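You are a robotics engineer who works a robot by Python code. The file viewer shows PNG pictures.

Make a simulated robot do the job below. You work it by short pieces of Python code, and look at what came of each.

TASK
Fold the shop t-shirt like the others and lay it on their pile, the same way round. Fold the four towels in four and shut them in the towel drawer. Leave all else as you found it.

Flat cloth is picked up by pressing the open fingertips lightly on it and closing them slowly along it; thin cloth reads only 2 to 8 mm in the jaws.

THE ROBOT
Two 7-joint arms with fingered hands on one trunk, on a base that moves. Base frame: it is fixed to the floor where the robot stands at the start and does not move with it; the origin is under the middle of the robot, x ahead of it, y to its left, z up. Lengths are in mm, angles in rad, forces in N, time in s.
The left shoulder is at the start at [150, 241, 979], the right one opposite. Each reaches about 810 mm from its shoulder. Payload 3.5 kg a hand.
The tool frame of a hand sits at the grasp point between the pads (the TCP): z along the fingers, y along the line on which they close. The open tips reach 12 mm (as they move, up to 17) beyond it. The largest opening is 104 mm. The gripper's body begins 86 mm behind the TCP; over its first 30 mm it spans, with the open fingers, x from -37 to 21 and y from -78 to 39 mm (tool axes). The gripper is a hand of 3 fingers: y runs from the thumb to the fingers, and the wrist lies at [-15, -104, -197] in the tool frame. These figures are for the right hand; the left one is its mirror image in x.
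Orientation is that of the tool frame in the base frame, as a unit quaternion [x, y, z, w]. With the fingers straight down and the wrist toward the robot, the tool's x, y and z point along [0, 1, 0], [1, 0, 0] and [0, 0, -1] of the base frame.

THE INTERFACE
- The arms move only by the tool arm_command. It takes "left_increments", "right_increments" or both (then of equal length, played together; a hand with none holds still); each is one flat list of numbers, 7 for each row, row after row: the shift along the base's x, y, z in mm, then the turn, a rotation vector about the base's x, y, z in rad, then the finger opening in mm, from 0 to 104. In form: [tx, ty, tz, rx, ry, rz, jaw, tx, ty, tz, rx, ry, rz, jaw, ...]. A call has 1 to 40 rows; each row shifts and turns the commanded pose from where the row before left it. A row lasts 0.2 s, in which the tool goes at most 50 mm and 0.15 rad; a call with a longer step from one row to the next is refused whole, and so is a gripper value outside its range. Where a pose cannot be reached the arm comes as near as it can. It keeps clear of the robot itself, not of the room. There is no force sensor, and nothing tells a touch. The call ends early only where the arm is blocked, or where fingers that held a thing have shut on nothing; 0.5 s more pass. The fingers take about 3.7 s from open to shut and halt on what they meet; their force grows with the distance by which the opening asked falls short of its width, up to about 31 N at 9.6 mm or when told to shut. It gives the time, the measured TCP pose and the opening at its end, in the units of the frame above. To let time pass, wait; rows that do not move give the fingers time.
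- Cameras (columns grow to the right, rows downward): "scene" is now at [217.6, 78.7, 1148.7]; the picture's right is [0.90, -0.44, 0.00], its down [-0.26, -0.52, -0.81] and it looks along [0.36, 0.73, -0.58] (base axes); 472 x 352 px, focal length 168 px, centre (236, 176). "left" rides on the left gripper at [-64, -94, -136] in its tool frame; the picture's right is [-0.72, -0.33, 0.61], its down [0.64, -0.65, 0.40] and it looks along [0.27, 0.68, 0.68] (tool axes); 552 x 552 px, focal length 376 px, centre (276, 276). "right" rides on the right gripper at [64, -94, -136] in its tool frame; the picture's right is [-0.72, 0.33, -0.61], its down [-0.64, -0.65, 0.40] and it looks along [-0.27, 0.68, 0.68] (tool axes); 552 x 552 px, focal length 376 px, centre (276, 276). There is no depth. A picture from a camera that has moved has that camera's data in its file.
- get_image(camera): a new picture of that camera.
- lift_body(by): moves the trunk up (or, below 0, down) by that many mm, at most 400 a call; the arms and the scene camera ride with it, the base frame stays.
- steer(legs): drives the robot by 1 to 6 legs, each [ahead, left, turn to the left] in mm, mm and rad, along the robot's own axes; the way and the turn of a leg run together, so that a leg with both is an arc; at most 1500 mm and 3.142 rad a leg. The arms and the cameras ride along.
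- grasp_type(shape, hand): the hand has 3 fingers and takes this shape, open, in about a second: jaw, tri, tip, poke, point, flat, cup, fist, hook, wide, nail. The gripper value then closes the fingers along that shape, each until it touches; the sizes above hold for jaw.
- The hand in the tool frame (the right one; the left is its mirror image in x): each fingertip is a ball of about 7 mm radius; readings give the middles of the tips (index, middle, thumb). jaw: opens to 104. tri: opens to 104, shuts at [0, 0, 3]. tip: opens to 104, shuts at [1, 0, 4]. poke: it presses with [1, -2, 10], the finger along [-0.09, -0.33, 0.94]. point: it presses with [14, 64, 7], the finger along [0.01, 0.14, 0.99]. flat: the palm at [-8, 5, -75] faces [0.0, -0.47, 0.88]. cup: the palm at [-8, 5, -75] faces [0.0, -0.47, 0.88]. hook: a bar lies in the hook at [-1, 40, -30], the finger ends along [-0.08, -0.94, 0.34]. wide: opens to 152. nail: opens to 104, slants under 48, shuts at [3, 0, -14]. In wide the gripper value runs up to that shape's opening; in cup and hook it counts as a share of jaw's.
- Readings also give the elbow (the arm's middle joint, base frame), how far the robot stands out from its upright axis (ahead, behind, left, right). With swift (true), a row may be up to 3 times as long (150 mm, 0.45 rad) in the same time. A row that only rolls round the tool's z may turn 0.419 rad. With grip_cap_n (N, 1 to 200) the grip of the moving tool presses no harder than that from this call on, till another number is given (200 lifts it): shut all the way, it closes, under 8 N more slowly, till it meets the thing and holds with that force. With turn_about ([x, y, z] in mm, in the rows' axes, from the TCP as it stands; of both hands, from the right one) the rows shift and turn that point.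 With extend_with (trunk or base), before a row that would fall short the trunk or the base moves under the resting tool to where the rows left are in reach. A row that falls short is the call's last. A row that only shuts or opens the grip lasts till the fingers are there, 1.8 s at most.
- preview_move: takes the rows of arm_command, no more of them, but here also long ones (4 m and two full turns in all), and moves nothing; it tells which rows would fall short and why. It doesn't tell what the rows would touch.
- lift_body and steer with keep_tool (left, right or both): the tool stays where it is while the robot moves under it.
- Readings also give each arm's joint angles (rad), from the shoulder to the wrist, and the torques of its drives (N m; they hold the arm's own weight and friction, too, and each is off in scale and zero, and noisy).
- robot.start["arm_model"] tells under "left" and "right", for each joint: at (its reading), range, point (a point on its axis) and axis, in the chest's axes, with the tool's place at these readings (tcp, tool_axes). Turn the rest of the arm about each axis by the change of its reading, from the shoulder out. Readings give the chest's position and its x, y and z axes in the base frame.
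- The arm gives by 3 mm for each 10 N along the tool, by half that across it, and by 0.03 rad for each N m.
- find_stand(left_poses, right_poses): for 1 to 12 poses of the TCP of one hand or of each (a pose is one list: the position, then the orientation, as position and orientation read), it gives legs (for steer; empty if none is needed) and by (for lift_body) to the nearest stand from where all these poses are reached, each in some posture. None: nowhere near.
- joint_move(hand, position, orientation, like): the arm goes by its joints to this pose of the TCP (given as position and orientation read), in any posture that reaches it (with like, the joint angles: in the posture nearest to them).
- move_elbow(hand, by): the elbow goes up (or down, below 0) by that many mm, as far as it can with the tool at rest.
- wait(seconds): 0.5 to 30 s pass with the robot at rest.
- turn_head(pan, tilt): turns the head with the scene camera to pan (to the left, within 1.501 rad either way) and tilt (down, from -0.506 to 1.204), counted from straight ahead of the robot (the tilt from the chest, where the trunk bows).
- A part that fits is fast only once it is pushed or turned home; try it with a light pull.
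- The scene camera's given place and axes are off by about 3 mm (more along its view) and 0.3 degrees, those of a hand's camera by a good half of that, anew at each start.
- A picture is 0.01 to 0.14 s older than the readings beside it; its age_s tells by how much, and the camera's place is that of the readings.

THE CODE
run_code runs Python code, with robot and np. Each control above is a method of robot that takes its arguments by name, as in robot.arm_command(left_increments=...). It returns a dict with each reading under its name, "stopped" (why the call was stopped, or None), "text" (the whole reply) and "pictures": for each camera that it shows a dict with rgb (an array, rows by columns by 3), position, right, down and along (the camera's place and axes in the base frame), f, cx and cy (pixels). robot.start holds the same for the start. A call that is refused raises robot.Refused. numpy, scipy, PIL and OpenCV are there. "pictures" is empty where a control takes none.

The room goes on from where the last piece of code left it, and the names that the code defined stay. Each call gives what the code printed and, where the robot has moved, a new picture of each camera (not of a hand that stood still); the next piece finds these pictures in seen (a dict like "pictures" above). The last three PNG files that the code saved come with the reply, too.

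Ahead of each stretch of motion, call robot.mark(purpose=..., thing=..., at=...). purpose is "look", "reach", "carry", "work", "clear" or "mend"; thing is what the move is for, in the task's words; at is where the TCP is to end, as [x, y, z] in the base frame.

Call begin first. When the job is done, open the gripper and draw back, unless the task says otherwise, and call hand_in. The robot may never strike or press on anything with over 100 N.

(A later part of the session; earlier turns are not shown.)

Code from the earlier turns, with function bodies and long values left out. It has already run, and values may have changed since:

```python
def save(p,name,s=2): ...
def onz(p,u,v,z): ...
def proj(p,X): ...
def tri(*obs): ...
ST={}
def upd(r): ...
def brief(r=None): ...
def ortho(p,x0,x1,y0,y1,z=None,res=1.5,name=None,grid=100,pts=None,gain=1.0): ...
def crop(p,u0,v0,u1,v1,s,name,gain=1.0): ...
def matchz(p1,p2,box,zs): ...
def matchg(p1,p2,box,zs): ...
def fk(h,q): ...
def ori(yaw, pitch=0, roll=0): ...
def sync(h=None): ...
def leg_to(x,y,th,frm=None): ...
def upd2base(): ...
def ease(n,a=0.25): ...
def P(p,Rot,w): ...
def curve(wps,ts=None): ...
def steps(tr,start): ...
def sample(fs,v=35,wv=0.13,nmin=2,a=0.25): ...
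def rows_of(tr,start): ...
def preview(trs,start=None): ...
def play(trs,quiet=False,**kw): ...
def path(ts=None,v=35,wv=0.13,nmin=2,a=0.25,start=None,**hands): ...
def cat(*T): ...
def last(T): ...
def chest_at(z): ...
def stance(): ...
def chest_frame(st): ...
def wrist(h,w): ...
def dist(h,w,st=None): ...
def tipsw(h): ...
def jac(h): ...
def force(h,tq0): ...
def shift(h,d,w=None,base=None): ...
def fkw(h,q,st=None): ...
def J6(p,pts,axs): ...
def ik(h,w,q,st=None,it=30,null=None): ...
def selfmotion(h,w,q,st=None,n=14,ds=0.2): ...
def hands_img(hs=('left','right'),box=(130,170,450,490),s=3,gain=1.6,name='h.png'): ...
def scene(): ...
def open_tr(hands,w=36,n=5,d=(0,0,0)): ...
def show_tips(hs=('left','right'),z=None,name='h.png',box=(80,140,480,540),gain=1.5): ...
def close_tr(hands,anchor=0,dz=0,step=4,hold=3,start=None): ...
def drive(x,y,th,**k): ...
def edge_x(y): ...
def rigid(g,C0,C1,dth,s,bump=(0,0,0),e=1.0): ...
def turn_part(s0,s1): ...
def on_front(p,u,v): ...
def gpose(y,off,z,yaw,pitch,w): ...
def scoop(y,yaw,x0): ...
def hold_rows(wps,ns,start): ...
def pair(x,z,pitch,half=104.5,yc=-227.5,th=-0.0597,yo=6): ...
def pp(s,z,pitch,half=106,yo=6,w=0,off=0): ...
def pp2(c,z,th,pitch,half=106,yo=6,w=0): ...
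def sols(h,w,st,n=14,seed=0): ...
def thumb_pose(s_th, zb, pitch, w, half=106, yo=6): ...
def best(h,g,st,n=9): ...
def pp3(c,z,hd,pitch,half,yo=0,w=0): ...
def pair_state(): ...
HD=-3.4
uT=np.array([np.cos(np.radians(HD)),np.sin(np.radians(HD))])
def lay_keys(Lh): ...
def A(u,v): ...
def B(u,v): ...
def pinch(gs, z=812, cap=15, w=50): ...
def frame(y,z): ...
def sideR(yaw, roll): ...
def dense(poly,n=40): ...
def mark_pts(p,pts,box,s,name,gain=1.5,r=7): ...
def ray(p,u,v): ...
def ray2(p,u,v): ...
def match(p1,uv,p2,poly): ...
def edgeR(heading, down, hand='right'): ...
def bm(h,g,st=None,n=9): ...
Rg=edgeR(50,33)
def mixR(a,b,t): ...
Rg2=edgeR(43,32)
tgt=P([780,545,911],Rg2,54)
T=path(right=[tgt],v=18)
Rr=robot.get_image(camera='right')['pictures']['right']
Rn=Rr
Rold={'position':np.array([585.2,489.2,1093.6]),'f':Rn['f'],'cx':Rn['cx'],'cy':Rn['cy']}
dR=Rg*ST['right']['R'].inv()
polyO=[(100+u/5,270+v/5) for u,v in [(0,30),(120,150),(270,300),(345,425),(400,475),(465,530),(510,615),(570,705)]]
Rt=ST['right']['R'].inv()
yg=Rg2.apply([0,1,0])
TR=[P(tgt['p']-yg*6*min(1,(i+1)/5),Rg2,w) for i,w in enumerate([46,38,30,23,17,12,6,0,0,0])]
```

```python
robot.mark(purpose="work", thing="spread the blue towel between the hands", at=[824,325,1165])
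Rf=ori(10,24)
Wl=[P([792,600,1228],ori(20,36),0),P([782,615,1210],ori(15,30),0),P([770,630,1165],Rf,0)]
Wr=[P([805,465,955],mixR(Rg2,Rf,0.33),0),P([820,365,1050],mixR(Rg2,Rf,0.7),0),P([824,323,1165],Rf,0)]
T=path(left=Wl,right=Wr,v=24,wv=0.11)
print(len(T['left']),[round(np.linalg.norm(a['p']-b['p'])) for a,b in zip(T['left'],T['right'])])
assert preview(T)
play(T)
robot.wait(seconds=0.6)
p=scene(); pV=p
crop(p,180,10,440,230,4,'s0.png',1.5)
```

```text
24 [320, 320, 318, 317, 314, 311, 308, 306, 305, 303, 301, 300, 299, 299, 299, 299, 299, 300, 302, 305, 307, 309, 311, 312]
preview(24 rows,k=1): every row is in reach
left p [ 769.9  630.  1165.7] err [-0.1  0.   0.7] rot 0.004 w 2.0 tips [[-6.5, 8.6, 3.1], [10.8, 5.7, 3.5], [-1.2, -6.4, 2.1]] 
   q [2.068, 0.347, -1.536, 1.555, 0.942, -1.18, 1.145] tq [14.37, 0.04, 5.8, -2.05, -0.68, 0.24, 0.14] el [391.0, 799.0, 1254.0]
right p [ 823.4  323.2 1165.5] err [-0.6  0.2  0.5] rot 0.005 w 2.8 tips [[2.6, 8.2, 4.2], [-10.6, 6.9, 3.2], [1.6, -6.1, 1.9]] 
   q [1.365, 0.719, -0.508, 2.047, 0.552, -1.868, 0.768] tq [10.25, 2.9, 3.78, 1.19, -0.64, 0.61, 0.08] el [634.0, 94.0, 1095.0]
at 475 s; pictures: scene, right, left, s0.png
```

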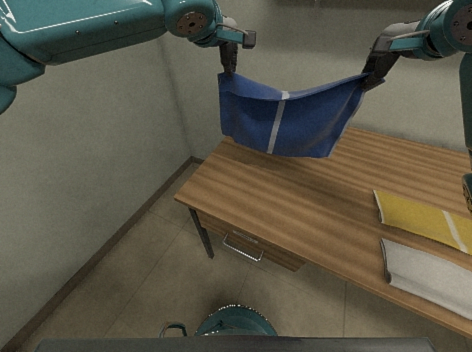

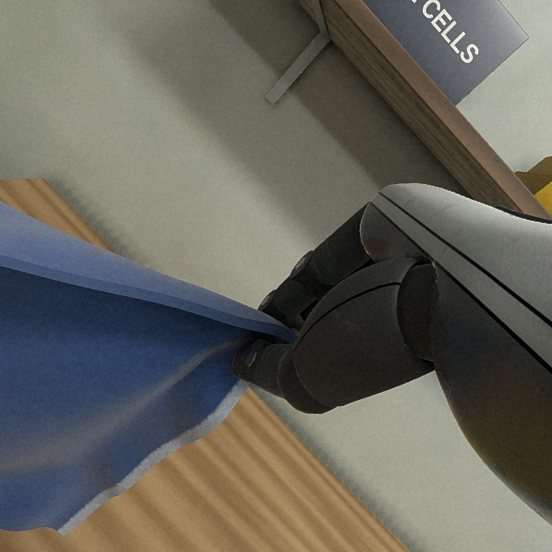

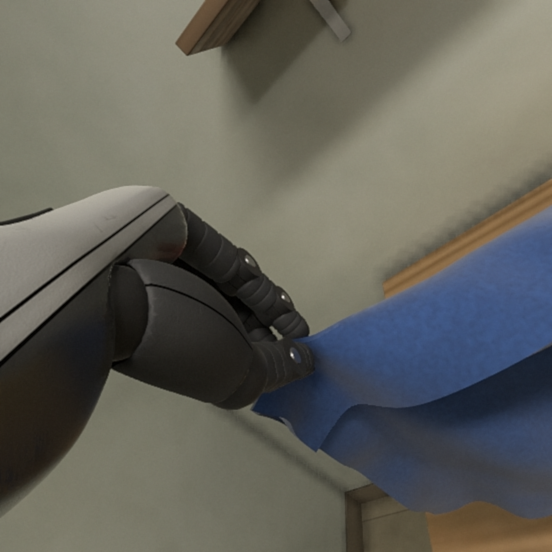

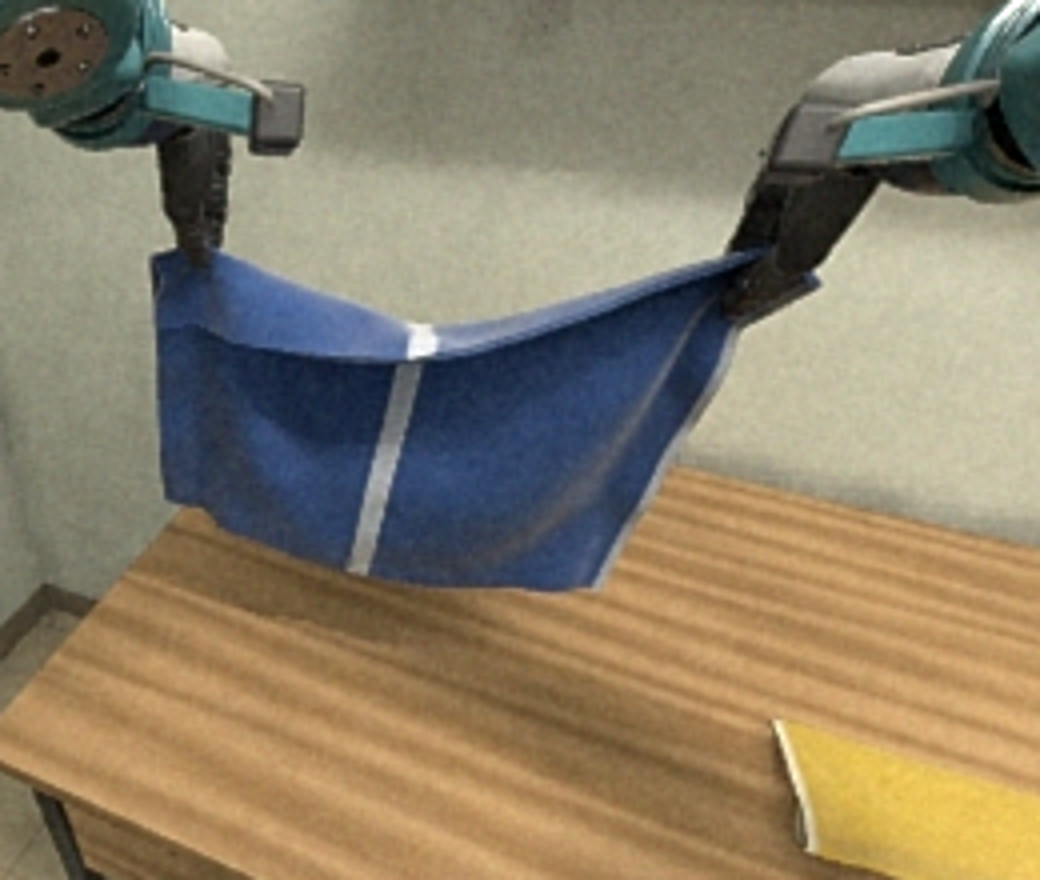

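```python
L=seen['left']; Rr=seen['right']
print('BR',tri((pV,329.2,156.7),(Rr,60,532)))
print('BL',tri((pV,221.7,135),(L,425,512)))
print('A',tri((pV,180+160/4,10+327/4),(L,320,451)))
nrm=np.array([np.cos(np.radians(10)),np.sin(np.radians(10)),0]); c=(ST['left']['p']+ST['right']['p'])/2
def onplane(p,u,v,c,n):
    o,d=ray2(p,u,v); return o+d*((c-o)@n)/(d@n)
for n_,uv in [('ridge mid',(422,325)),('bottom mid',(357,572)),('BL',(167,500)),('BR',(597,587)),('C',(818,282))]:
    print(n_,onplane(pV,180+uv[0]/4,10+uv[1]/4,c+nrm*5,nrm))
```

```text
BR (array([840.2, 310.3, 933.3]), [array([-0.4, -0.1]), array([1.1, 1.4])])
BL (array([809.9, 692.6, 935.5]), [array([-0.7, -0.2]), array([ 2.9, -1.2])])
A (array([ 754. ,  654.1, 1119. ]), [array([0.3, 0.2]), array([-1.7,  0.4])])
ridge mid [ 799.465  489.428 1129.556]
bottom mid [797.643 499.763 919.489]
BL [768.125 667.166 968.395]
BR [830.914 311.071 939.973]
C [ 835.175  286.91  1170.704]
at 475 s; pictures: none, as the robot has not moved
```

```python
robot.mark(purpose="carry", thing="spread the blue towel flat on the table", at=[625,455,860])
drive(170,520,-0.06)
c0,hd0,hf=pair_state(); print(c0,hd0,hf)
E=np.array([872,440.]); hf=161
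def pp4(s,z,pl,pr,hf=161,wl=0,wr=0):
    a=pp3(E+uT*s,z,HD,pl,hf,w=wl); b=pp3(E+uT*s,z,HD,pr,hf,w=wr); return {'left':a['left'],'right':b['right']}
W=[pp4(8,1085,22,22,159),pp4(-5,1046,20,22),pp4(-35,1026,18,22),pp4(-110,975,14,22),pp4(-185,915,8,22),pp4(-250,868,0,22)]
T=path(left=[x['left'] for x in W],right=[x['right'] for x in W],v=22,wv=0.1)
print(len(T['left']))
assert preview(T)
play(T)
p=scene(); pW=p
crop(p,160,120,360,250,5,'s0.png',1.5)
```

```text
left [ 809.9  495.2 1166. ] [0.781 0.589 0.127 0.166] w 1.9 q [2.068, 0.347, -1.536, 1.555, 0.942, -1.18, 1.145] el [544.0, 814.0, 1254.0]
right [ 723.   196.2 1165.5] [0.783 0.587 0.124 0.164] w 2.8 q [1.363, 0.719, -0.508, 2.047, 0.552, -1.868, 0.768] el [452.0, 73.0, 1094.0]
base [165.4, 519.2, -0.055] chest [ 229.   515.8 1160.8] t 477.0
stance [ 169.33   519.327   -0.059 1160.8  ]
[ 766.45  345.7  1165.75] -16.20573755767833 155.68607034670765
53
preview(53 rows,k=2): every row is in reach
left p [632.8 615.1 868.9] err [ 0.8 -0.4  0.9] rot 0.003 w 1.9 tips [[-6.5, 8.6, 3.1], [11.2, 6.4, 1.9], [-1.9, -6.4, 1.9]] 
   q [1.616, 0.691, -1.787, 2.238, 0.661, -1.442, 1.681] tq [10.67, 0.88, 5.16, 0.5, -0.49, 0.03, 0.09] el [521.0, 910.0, 1121.0]
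right p [613.2 294.4 867.6] err [ 0.3  0.3 -0.4] rot 0.004 w 2.8 tips [[2.6, 8.2, 4.2], [-11.5, 8.3, 3.0], [1.1, -6.9, 2.1]] 
   q [0.429, 0.852, -0.791, 2.44, -0.112, -1.37, 1.11] tq [5.14, 5.35, 3.19, 4.65, -0.82, 0.35, 0.08] el [296.9, 57.0, 956.0]
at 489 s; pictures: scene, right, left, s0.png
```

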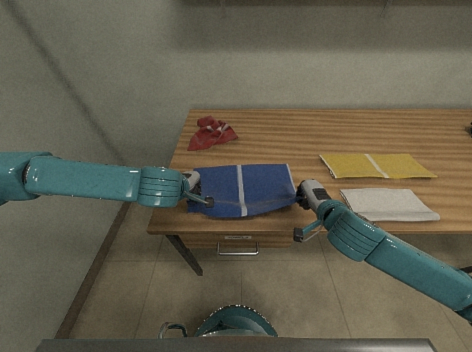

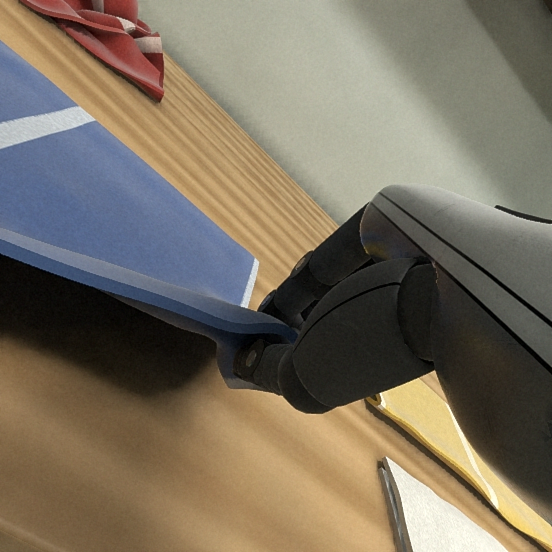

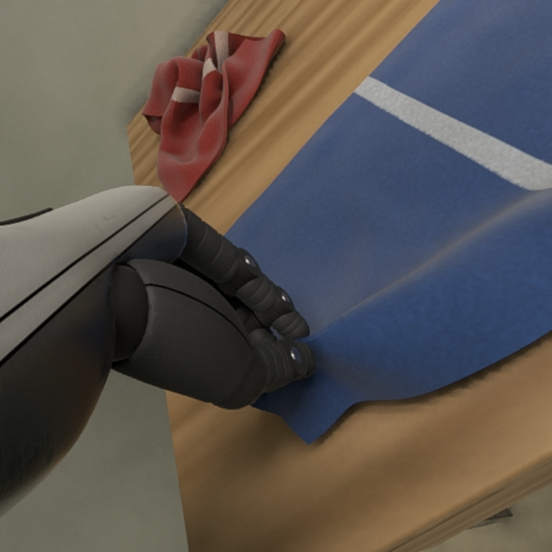

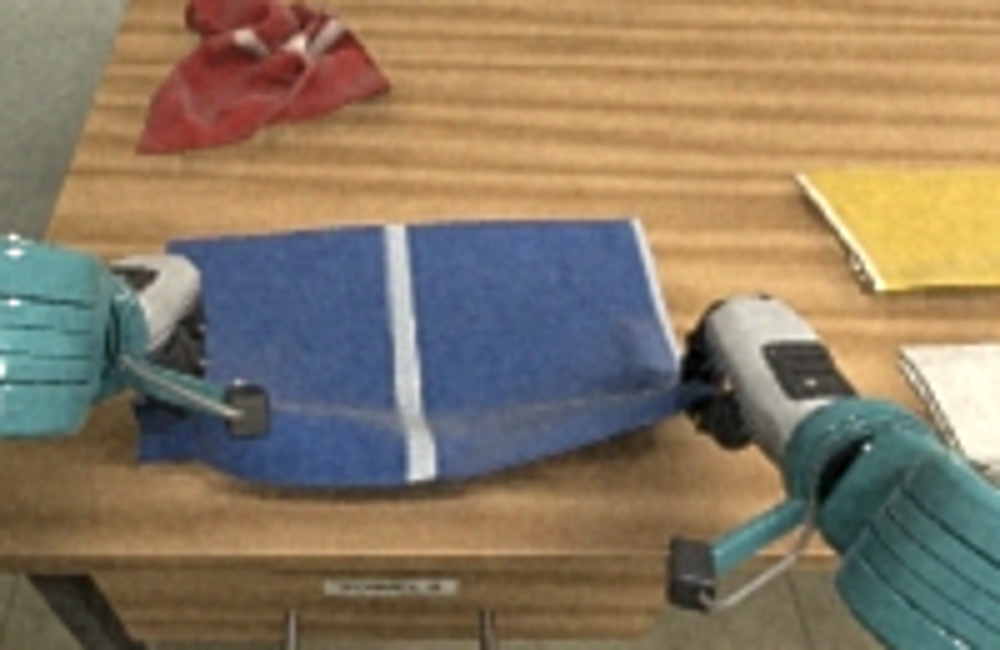

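```python
a=pp4(-248,826,0,22); b=pp4(-258,826,0,22)
T=path(left=[a['left']],right=[b['right']],v=14)
a2=P(a['left']['p']+[-4,0,-3],a['left']['R'],34); b2=P(b['right']['p']+[0,-2,0],b['right']['R'],28)
T2=path(left=[a2],right=[b2],nmin=6,start=last(T))
a3=P(a2['p']+[-3,0,22],a2['R'],42); b3=P(b2['p']+[-4,-48,4],b2['R'],36)
a4=P([690,632,885],ori(HD,0),46); b4=P([660,250,885],ori(HD,6),46)
T3=path(left=[a3,a4],right=[b3,b4],v=22,start=last(T2))
assert preview(cat(T,T2,T3))
play(cat(T,T2),quiet=True)
robot.mark(purpose="reach", thing="blue towel's long midline", at=[730,450,813])
play(T3)
p=scene(); pX=p
ortho(p,530,930,200,720,z=804.5,res=0.6,name='o.png',grid=50,gain=1.5)
```

```text
preview(22 rows,k=1): every row is in reach
left p [690.8 632.4 885.2] err [0.8 0.4 0.2] rot 0.003 w 44.7 tips [[-5.9, 30.0, 4.2], [11.2, 29.8, 3.8], [-0.4, -30.5, 3.0]] 
   q [1.686, 0.723, -1.77, 2.059, 0.771, -1.295, 1.513] tq [12.36, 0.28, 5.76, 0.51, -0.58, 0.03, 0.15] el [517.9, 918.0, 1138.0]
right p [660.  250.4 884.5] err [ 0.   0.4 -0.5] rot 0.003 w 44.9 tips [[6.2, 29.9, 4.2], [-11.3, 29.8, 4.4], [-0.2, -31.0, 2.9]] 
   q [0.749, 0.895, -0.714, 2.203, 0.497, -1.424, 0.929] tq [7.72, 5.21, 4.36, 3.56, -0.63, 0.48, 0.09] el [351.0, 44.0, 999.0]
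at 495 s; pictures: scene, right, left, o.png
```

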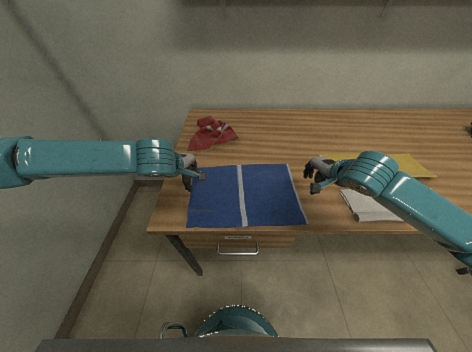

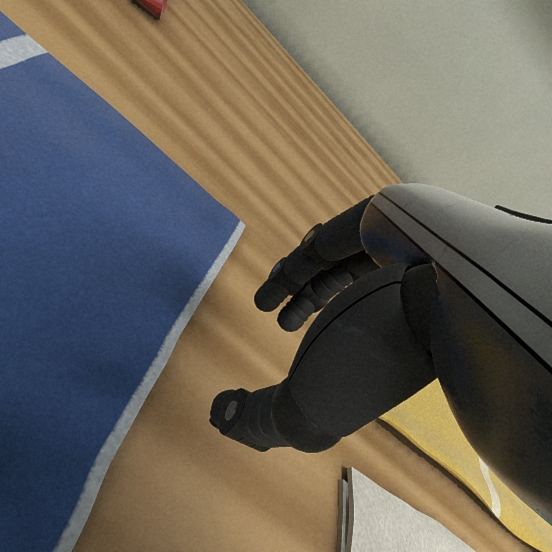

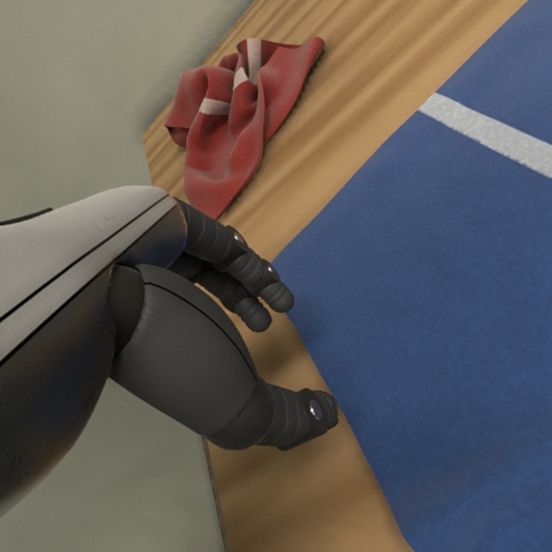

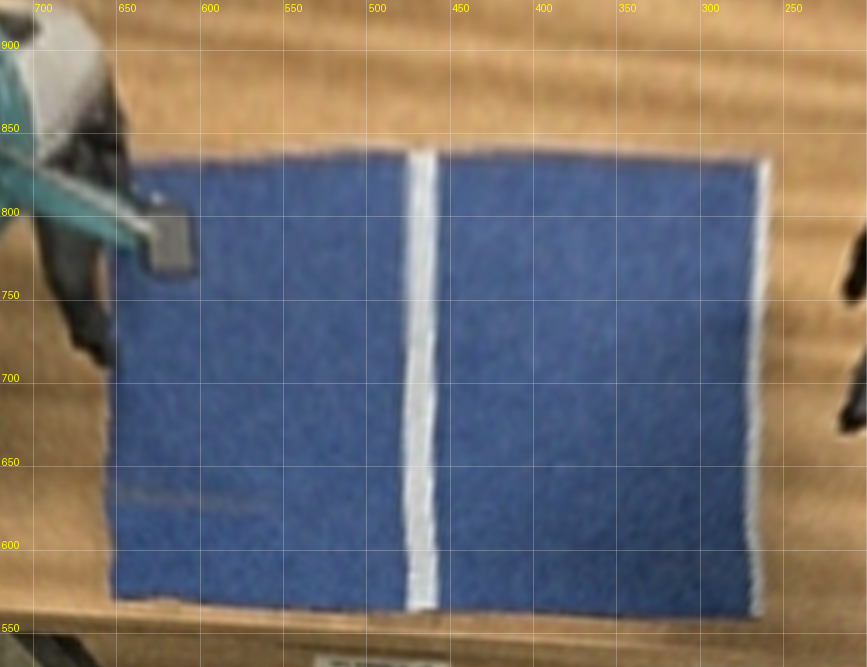

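```python
L=seen['left']; Rr=seen['right']
ortho(L,580,880,440,700,z=804.5,res=0.45,name='l.png',grid=25,gain=1.5)
ortho(Rr,580,880,230,490,z=804.5,res=0.45,name='r.png',grid=25,gain=1.5)
crop(L,130,0,350,230,4,'s0.png',1.7)
```

```text
at 495 s; pictures: l.png, r.png, s0.png
```

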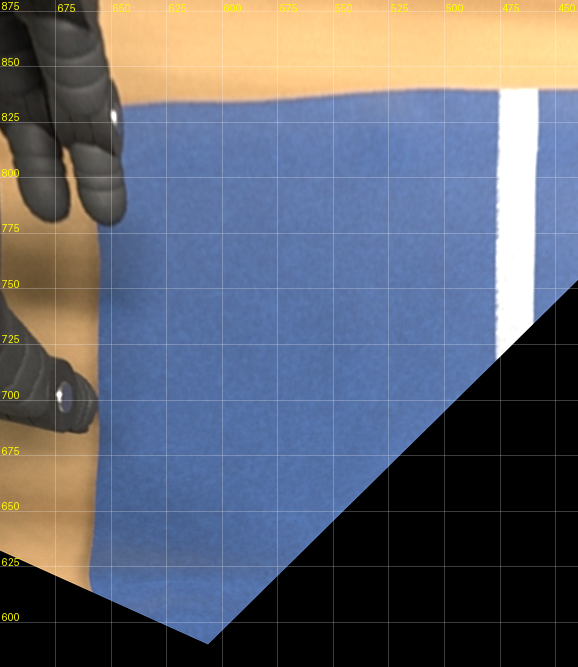

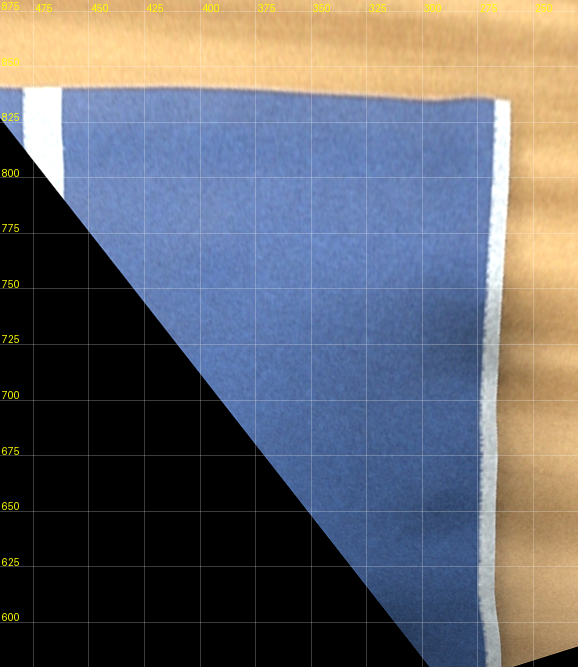

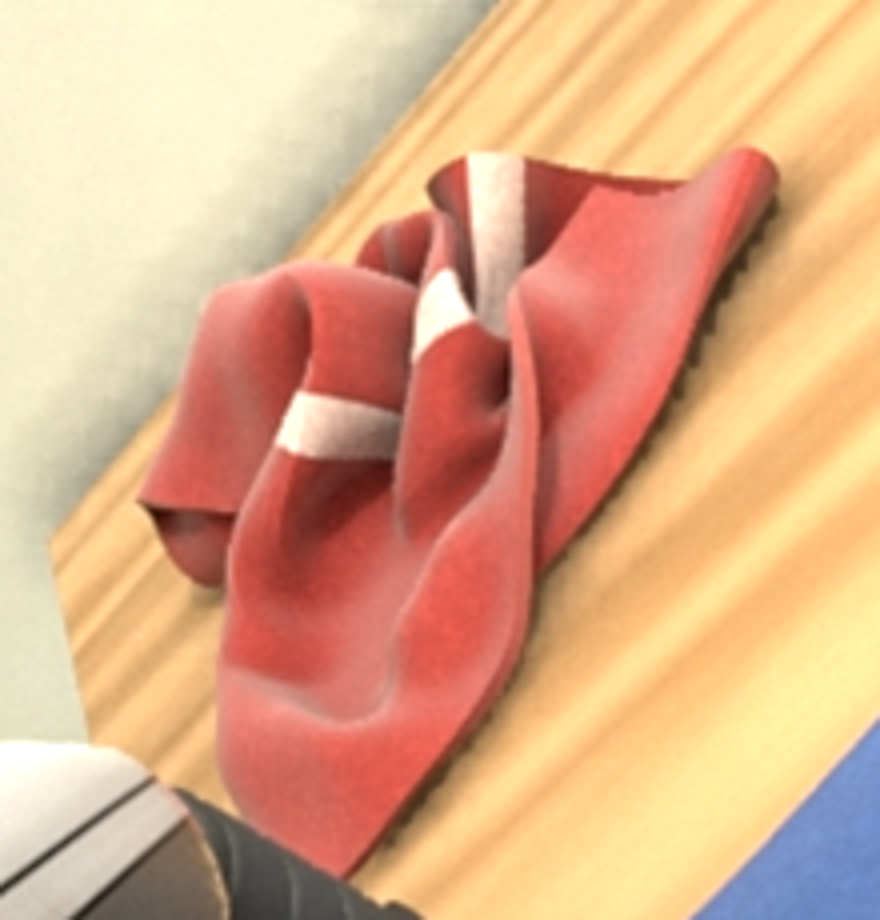

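```python
T=path(left=[P([698,624,845],ori(0,0),48)],right=[P([697.5,297,845],ori(0,0),48)],v=22)
play(T,quiet=True)
gs={'left':((698,624),ori(0,0)),'right':((697.5,297),ori(0,0))}
pinch(gs,w=48)
robot.mark(purpose="work", thing="fold the blue towel in half", at=[700,460,975])
g=pp3((698,460.5),975,0,0,165)
T=path(left=[g['left']],right=[g['right']],v=22)
if min(ST['left']['w'],ST['right']['w'])>5 and preview(T):
    play(T)
p=scene(); pY=p
crop(p,160,90,360,220,5,'s0.png',1.4)
```

```text
preview(5 rows,k=1): every row is in reach
{'left': array([699.2, 623.6, 814.6]), 'right': array([697.8, 296.4, 814.8])}
{'left': (11.6, np.float64(813.9)), 'right': (11.0, np.float64(814.6))}
preview(10 rows,k=1): every row is in reach
left p [698.6 625.2 975.3] err [ 0.6 -0.3  0.3] rot 0.005 w 10.0 tips [[-5.3, 10.4, 3.1], [11.4, 9.4, 3.2], [-1.7, -6.3, 1.2]] 
   q [1.854, 0.691, -1.651, 2.047, 1.009, -1.438, 1.466] tq [12.45, -0.12, 5.73, -1.11, -0.59, 0.04, 0.06] el [522.0, 910.0, 1184.0]
right p [697.6 295.2 974.7] err [-0.4 -0.3 -0.3] rot 0.004 w 9.2 tips [[4.9, 9.0, 2.7], [-11.0, 9.7, 3.1], [0.4, -7.5, 1.2]] 
   q [1.122, 0.66, -0.724, 2.016, 0.731, -1.724, 0.806] tq [10.46, 2.23, 4.29, 1.83, -0.51, 0.38, 0.06] el [441.0, 93.0, 1030.0]
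at 504 s; pictures: scene, right, left, s0.png
```

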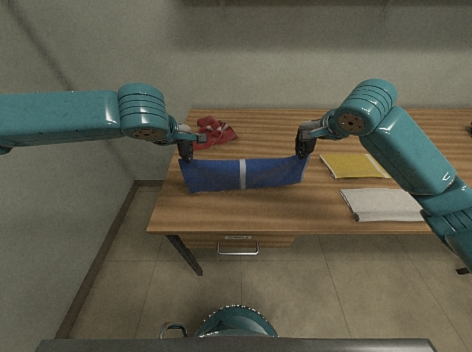

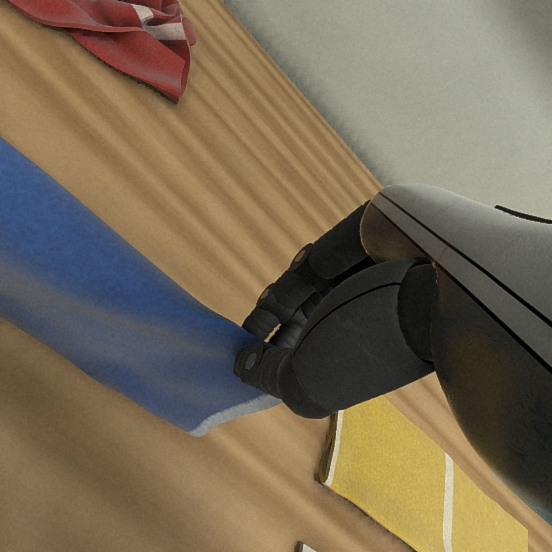

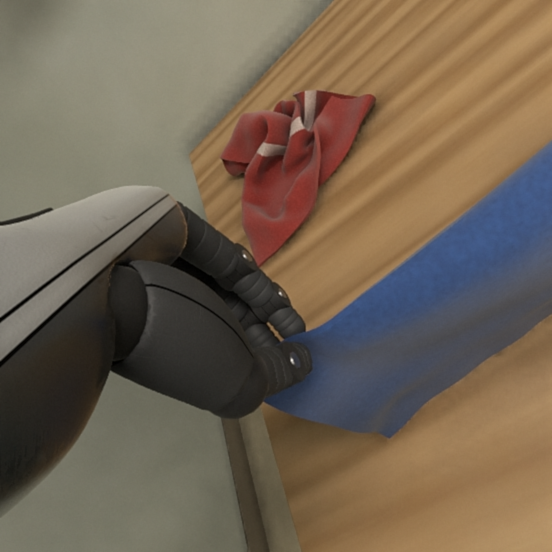

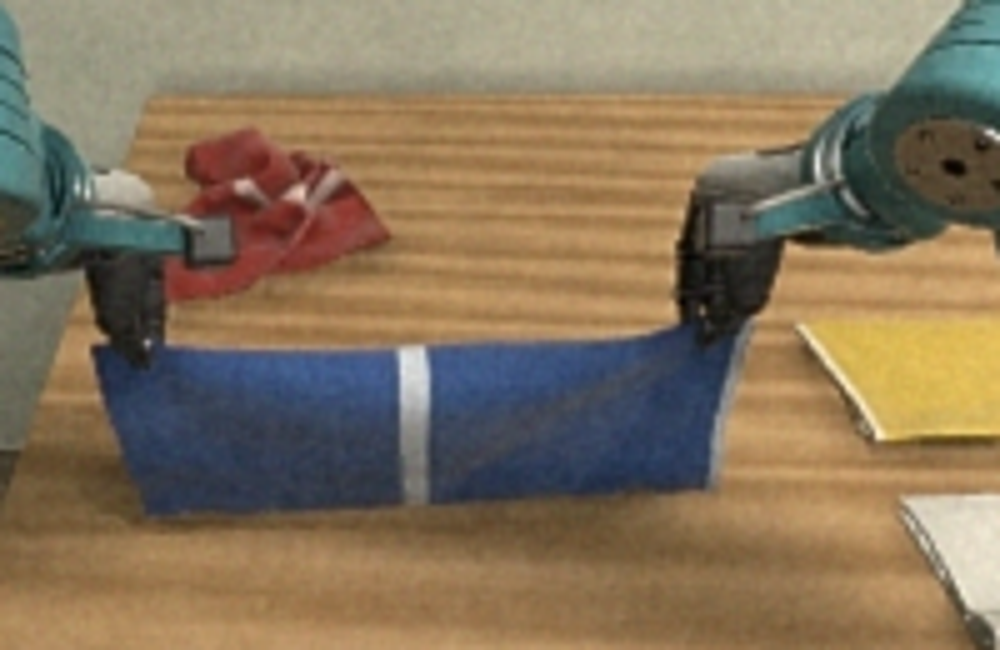

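```python
L=seen['left']; Rr=seen['right']
print(tri((pY,160+147/5,90+515/5),(L,389,438)),tri((pY,160+718/5,90+487/5),(Rr,199,437)))
robot.mark(purpose="carry", thing="half-folded blue towel to a free spot", at=[570,358,824])
drive(95,410,-0.06)
c0,hd0,hf=pair_state(); print(c0,hd0,hf)
def lay_strip(E,Lh,hf,endspread=20):
    W=[pp3(E+uT*26,802+Lh+22,HD,6,hf)]+[pp3(E+uT*s,z,HD,pi,hf) for s,z,pi in lay_keys(Lh)]
    T=path(left=[x['left'] for x in W],right=[x['right'] for x in W],v=20,wv=0.1)
    s1=-Lh-10
    x=pp3(E+uT*(s1-4),824,HD,30,hf,w=26)
    T2=path(left=[x['left']],right=[x['right']],nmin=4,start=last(T))
    W=[pp3(E+uT*(s1-26),826,HD,28,hf,0,30),pp3(E+uT*(s1-38),858,HD,14,hf,0,40),pp3(E+uT*(s1+50),975,HD,2,hf+endspread,0,46)]
    T3=path(left=[x['left'] for x in W],right=[x['right'] for x in W],v=26,start=last(T2))
    return cat(T,T2),T3
E=np.array([712,350.])
TA,TB=lay_strip(E,128,165,-15)
print(preview(cat(TA,TB)))
```

```text
(array([689.1, 652.3, 826.5]), [array([0.1, 0. ]), array([-0.3,  0.1])]) (array([710.5, 231.1, 798.1]), [array([-0.7, -0.1]), array([1.9, 2.2])])
left [625.  515.3 975.3] [ 0.708  0.706 -0.001 -0.002] w 10.0 q [1.854, 0.691, -1.651, 2.046, 1.009, -1.436, 1.464] el [448.0, 801.0, 1184.0]
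right [623.5 184.9 974.8] [ 0.708  0.706  0.001 -0.001] w 9.2 q [1.122, 0.66, -0.724, 2.016, 0.733, -1.724, 0.806] el [367.0, -17.0, 1030.0]
base [95.5, 409.3, -0.061] chest [ 155.4  406.3 1160.3] t 506.2
stance [  95.584  409.865   -0.06  1160.3  ]
[624.25 350.1  975.05] -0.26011827727202685 165.20170247306774
preview(69 rows,k=2): every row is in reach
True
at 506 s; pictures: scene, right, left
```

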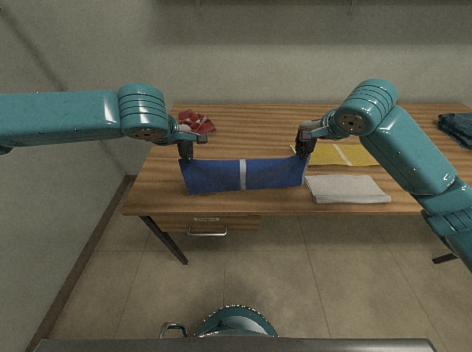

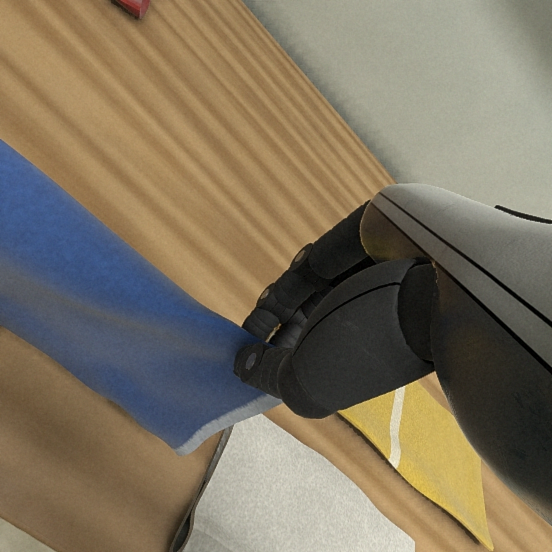

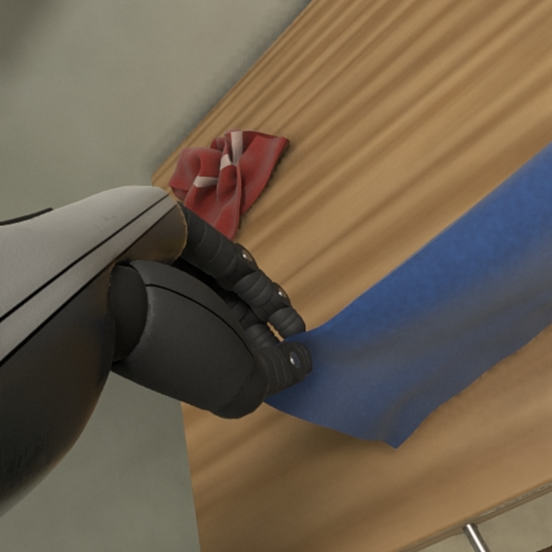

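```python
E=np.array([718,350.])
TA,TB=lay_strip(E,134,165.5,-15)
assert preview(cat(TA,TB))
play(TA,quiet=True)
robot.mark(purpose="clear", thing="half-folded blue towel", at=[625,355,975])
play(TB)
p=scene(); pZ=p
ortho(p,500,800,100,620,z=808,res=0.55,name='o.png',grid=50,gain=1.5)
```

```text
preview(71 rows,k=2): every row is in reach
left p [633.9 506.8 975.1] err [0.8 1.  0.1] rot 0.004 w 45.6 tips [[-5.9, 29.3, 3.0], [10.6, 30.3, 3.9], [-0.5, -31.0, 3.2]] 
   q [1.756, 0.686, -1.548, 2.037, 0.927, -1.452, 1.388] tq [12.22, -0.25, 5.32, -0.19, -0.67, 0.12, 0.18] el [451.0, 799.0, 1161.0]
right p [615.4 206.6 975.2] err [0.2 1.3 0.2] rot 0.006 w 45.4 tips [[5.7, 29.7, 3.6], [-11.0, 28.9, 4.0], [0.7, -30.8, 2.4]] 
   q [1.072, 0.564, -0.693, 2.08, 0.597, -1.827, 0.862] tq [10.74, 1.73, 3.71, 2.24, -0.52, 0.39, 0.07] el [373.0, 6.0, 1010.0]
at 525 s; pictures: scene, right, left, o.png
```

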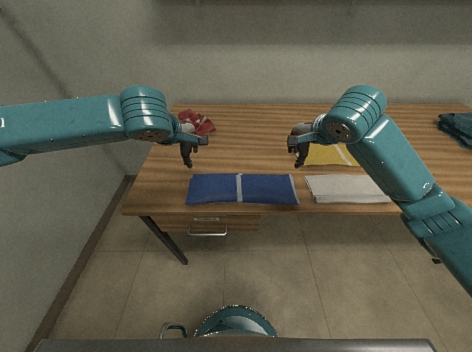

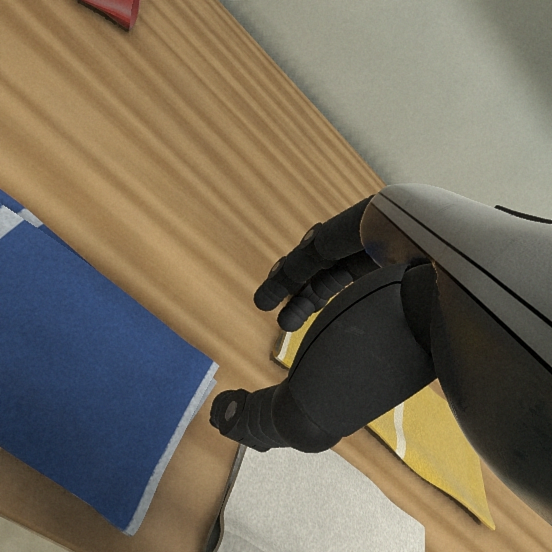

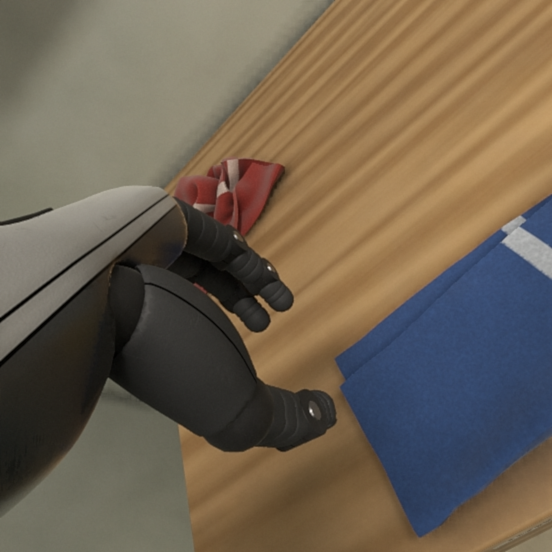

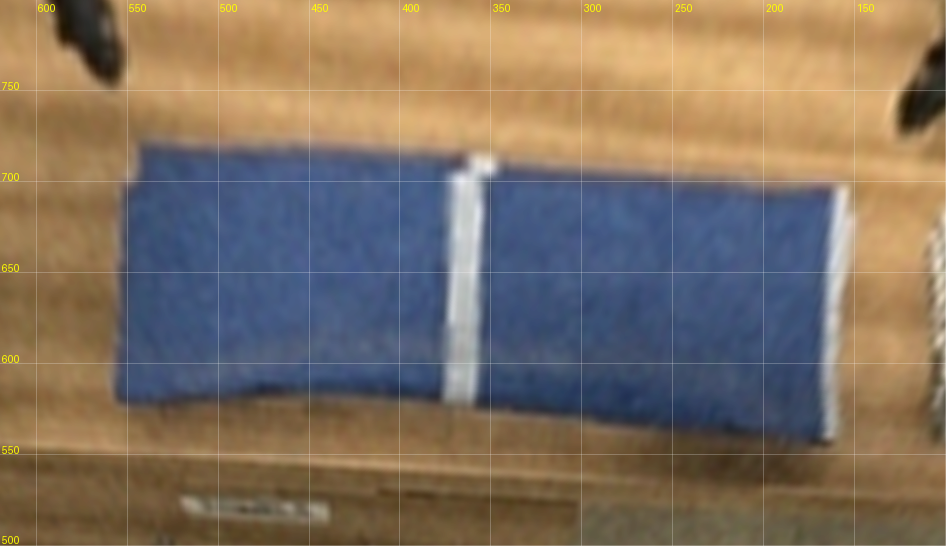

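```python
robot.mark(purpose="reach", thing="crumpled red towel's near corner", at=[985,668,813])
drive(312,815,-0.1)
p=scene(); pa=p
crop(p,210,100,330,190,8,'s0.png',1.5)
```

```text
left [856.1 892.4 974.6] [0.741 0.671 0.013 0.015] w 45.6 q [1.754, 0.684, -1.55, 2.04, 0.923, -1.454, 1.391] el [686.0, 1192.0, 1161.0]
right [825.4 593.8 975.2] [0.741 0.671 0.015 0.012] w 45.4 q [1.072, 0.564, -0.693, 2.08, 0.597, -1.826, 0.862] el [575.0, 404.0, 1009.0]
base [315.1, 819.3, -0.097] chest [ 374.3  812.5 1159.5] t 528.1
stance [ 314.431  818.633   -0.102 1159.5  ]
at 528 s; pictures: scene, right, left, s0.png
```

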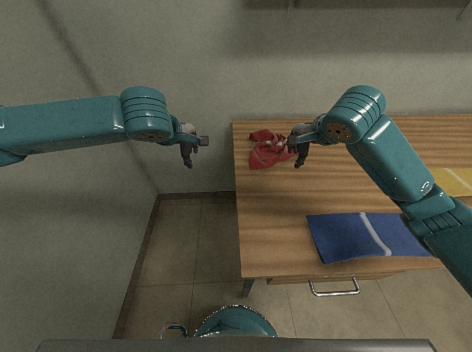

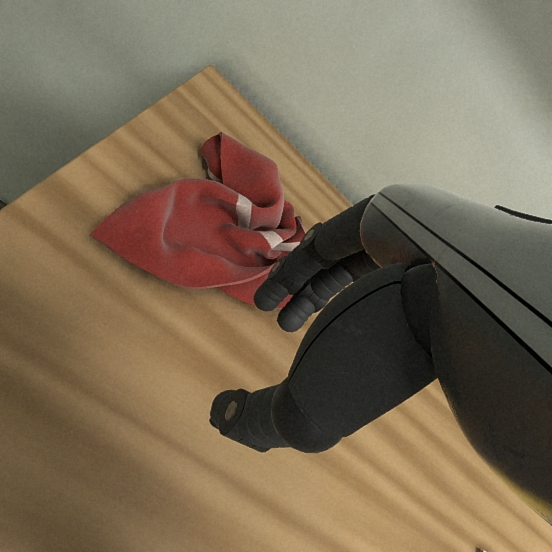

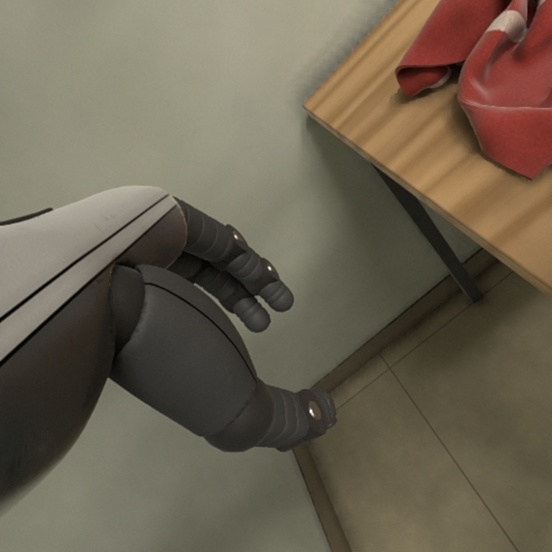

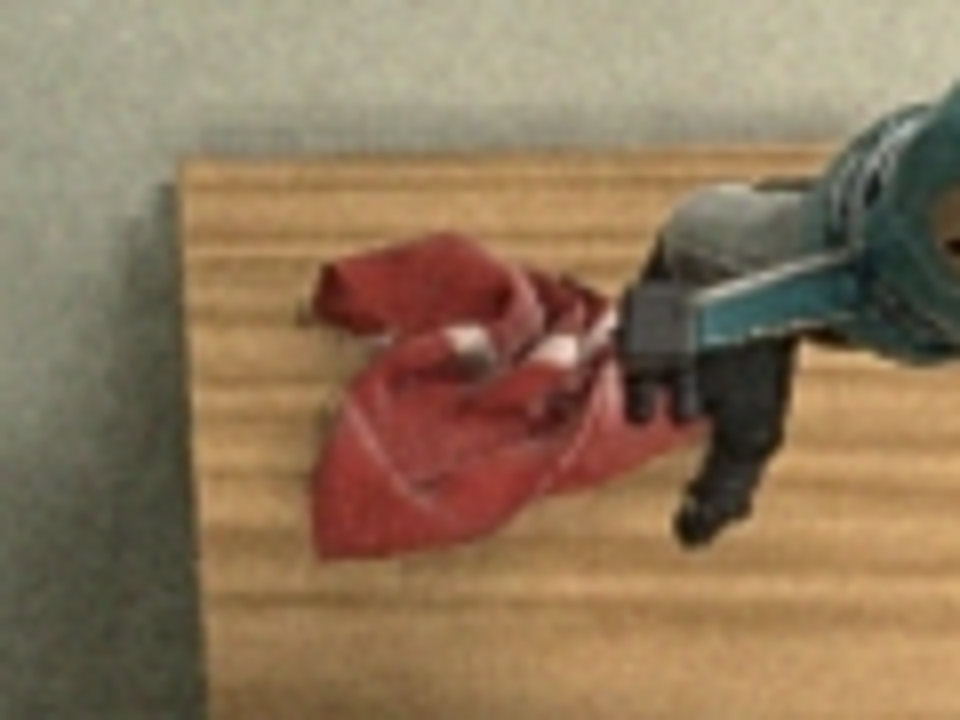

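```python
L=seen['left']; Rr=seen['right']; La=L; Ra=Rr
crop(Rr,80,120,320,320,4,'r.png',1.6)
crop(L,432,0,552,190,5,'l.png',1.6)
ortho(Rr,920,1200,520,730,z=806,res=0.3,name='o.png',grid=25,gain=1.6)
print('corner',tri((Rr,90.5,234),(L,531,179)))
```

```text
corner (array([945.7, 699.6, 807.7]), [array([ 0.4, -0.4]), array([0.5, 0.5])])
at 528 s; pictures: r.png, l.png, o.png
```

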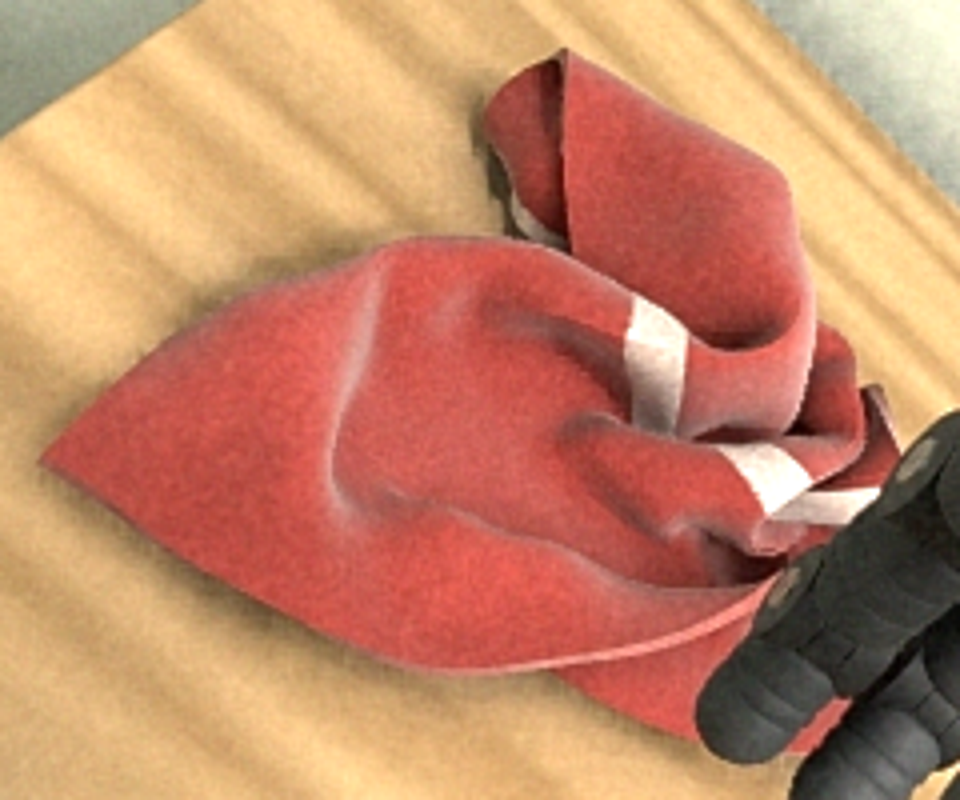

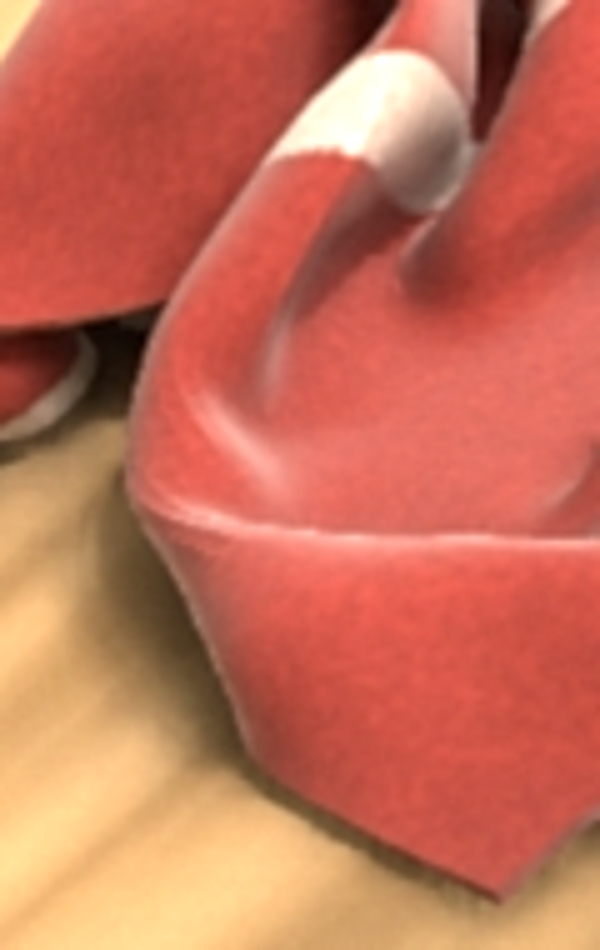

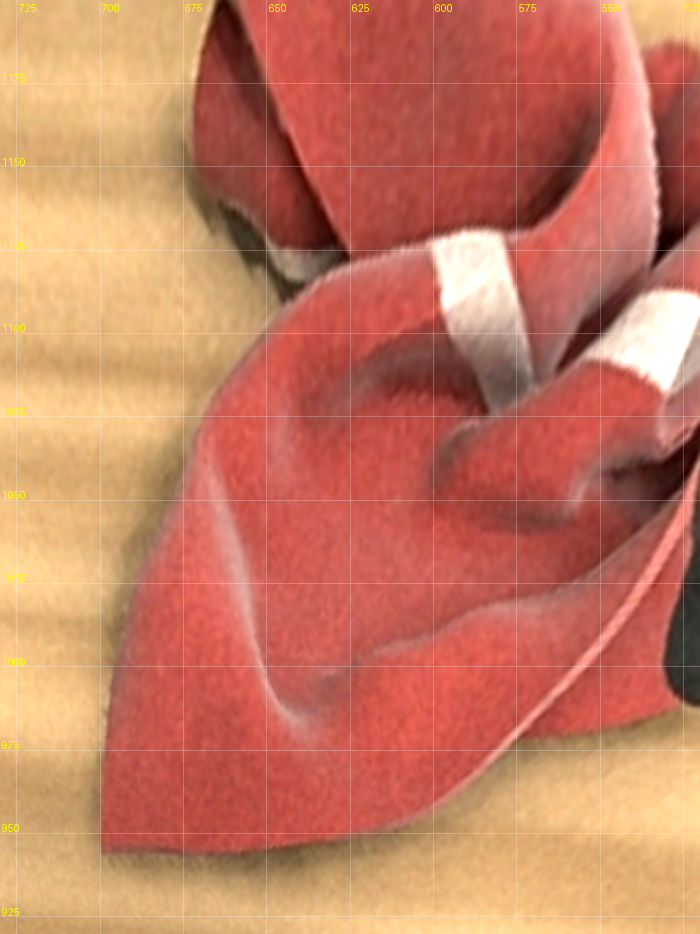

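```python
st=list(stance())
for yaw in (-42,-30):
    g=P([982,665,812],ori(yaw,0),50); print(yaw,round(dist('right',g)),best('right',g,st))
for lx,ly,yaw,pi in [(900,600,-20,40),(900,600,0,40),(930,620,-30,45)]:
    g=P([lx,ly,1228],ori(yaw,pi),0); print((lx,ly,yaw,pi),round(dist('right',g)),bm('right',g,st))
```

```text
-42 566 [(1115, 0.29), (1090, 0.35), (1064, 0.35), (1039, 0.31), (1021, 0.23), (1013, 0.12)]
-30 552 [(1128, 0.37), (1094, 0.46), (1059, 0.47), (1026, 0.42), (1001, 0.32), (989, 0.17), (992, 0.01)]
(900, 600, -20, 40) 376 0.5
(900, 600, 0, 40) 360 0.5
(930, 620, -30, 45) 419 0.36
at 528 s; pictures: none, as the robot has not moved
```

```python
RA=ori(-40,0)
T=path(right=[P([982,665,862],RA,50)],v=30)
assert preview(T)
play(T)
show_tips(('right',),z=808,gain=1.5)
```

```text
preview(9 rows,k=1): every row is in reach
right p [982.8 665.7 862.6] err [0.8 0.7 0.6] rot 0.005 w 49.1 tips [[6.2, 32.3, 4.4], [-11.2, 31.7, 4.3], [-0.6, -31.9, 3.0]] 
   q [1.295, -0.054, -0.934, 0.845, 0.18, -1.513, 1.265] tq [13.42, -0.47, 2.05, 4.3, -0.5, 0.13, 0.09] el [651.0, 583.0, 1043.0]
at 530 s; pictures: scene, right, h.png
```

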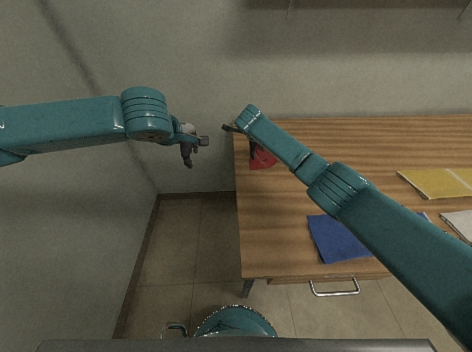

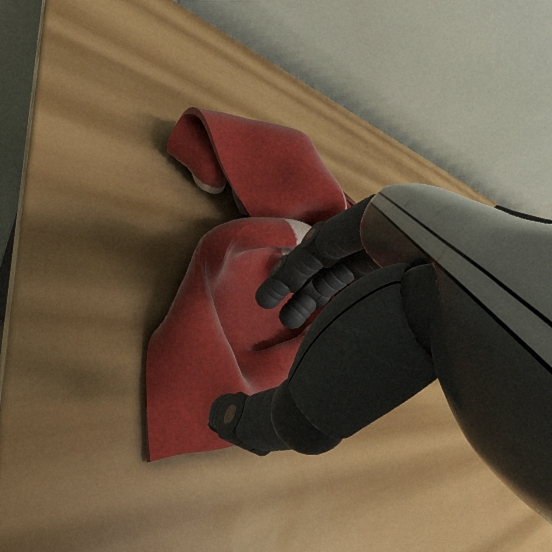

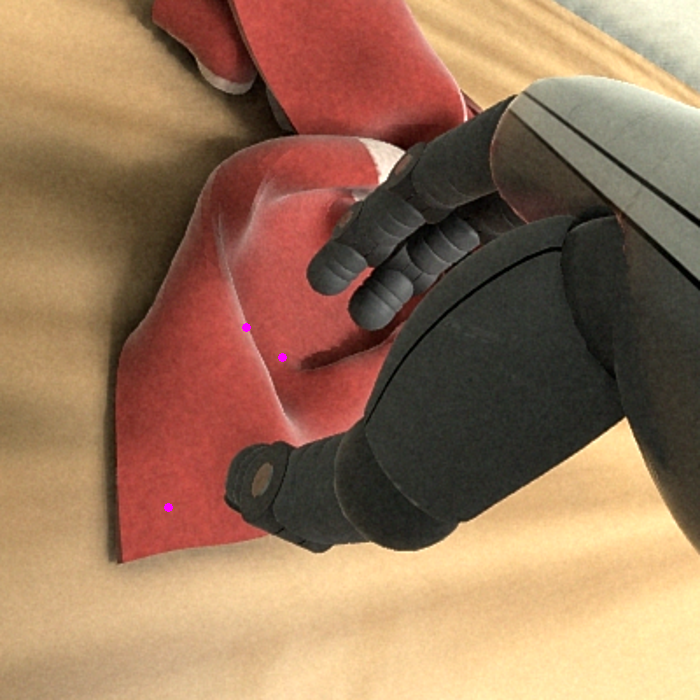

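```python
pinch({'right':((985,662),RA)},z=812.5,w=52)
Rr=robot.get_image(camera='right')['pictures']['right']
crop(Rr,130,230,380,480,3,'r.png',1.8)
```

```text
preview(7 rows,k=1): every row is in reach
{'right': array([985.7, 663.1, 814.5])}
{'right': (11.3, np.float64(814.3))}
at 536 s; pictures: scene, right, r.png
```

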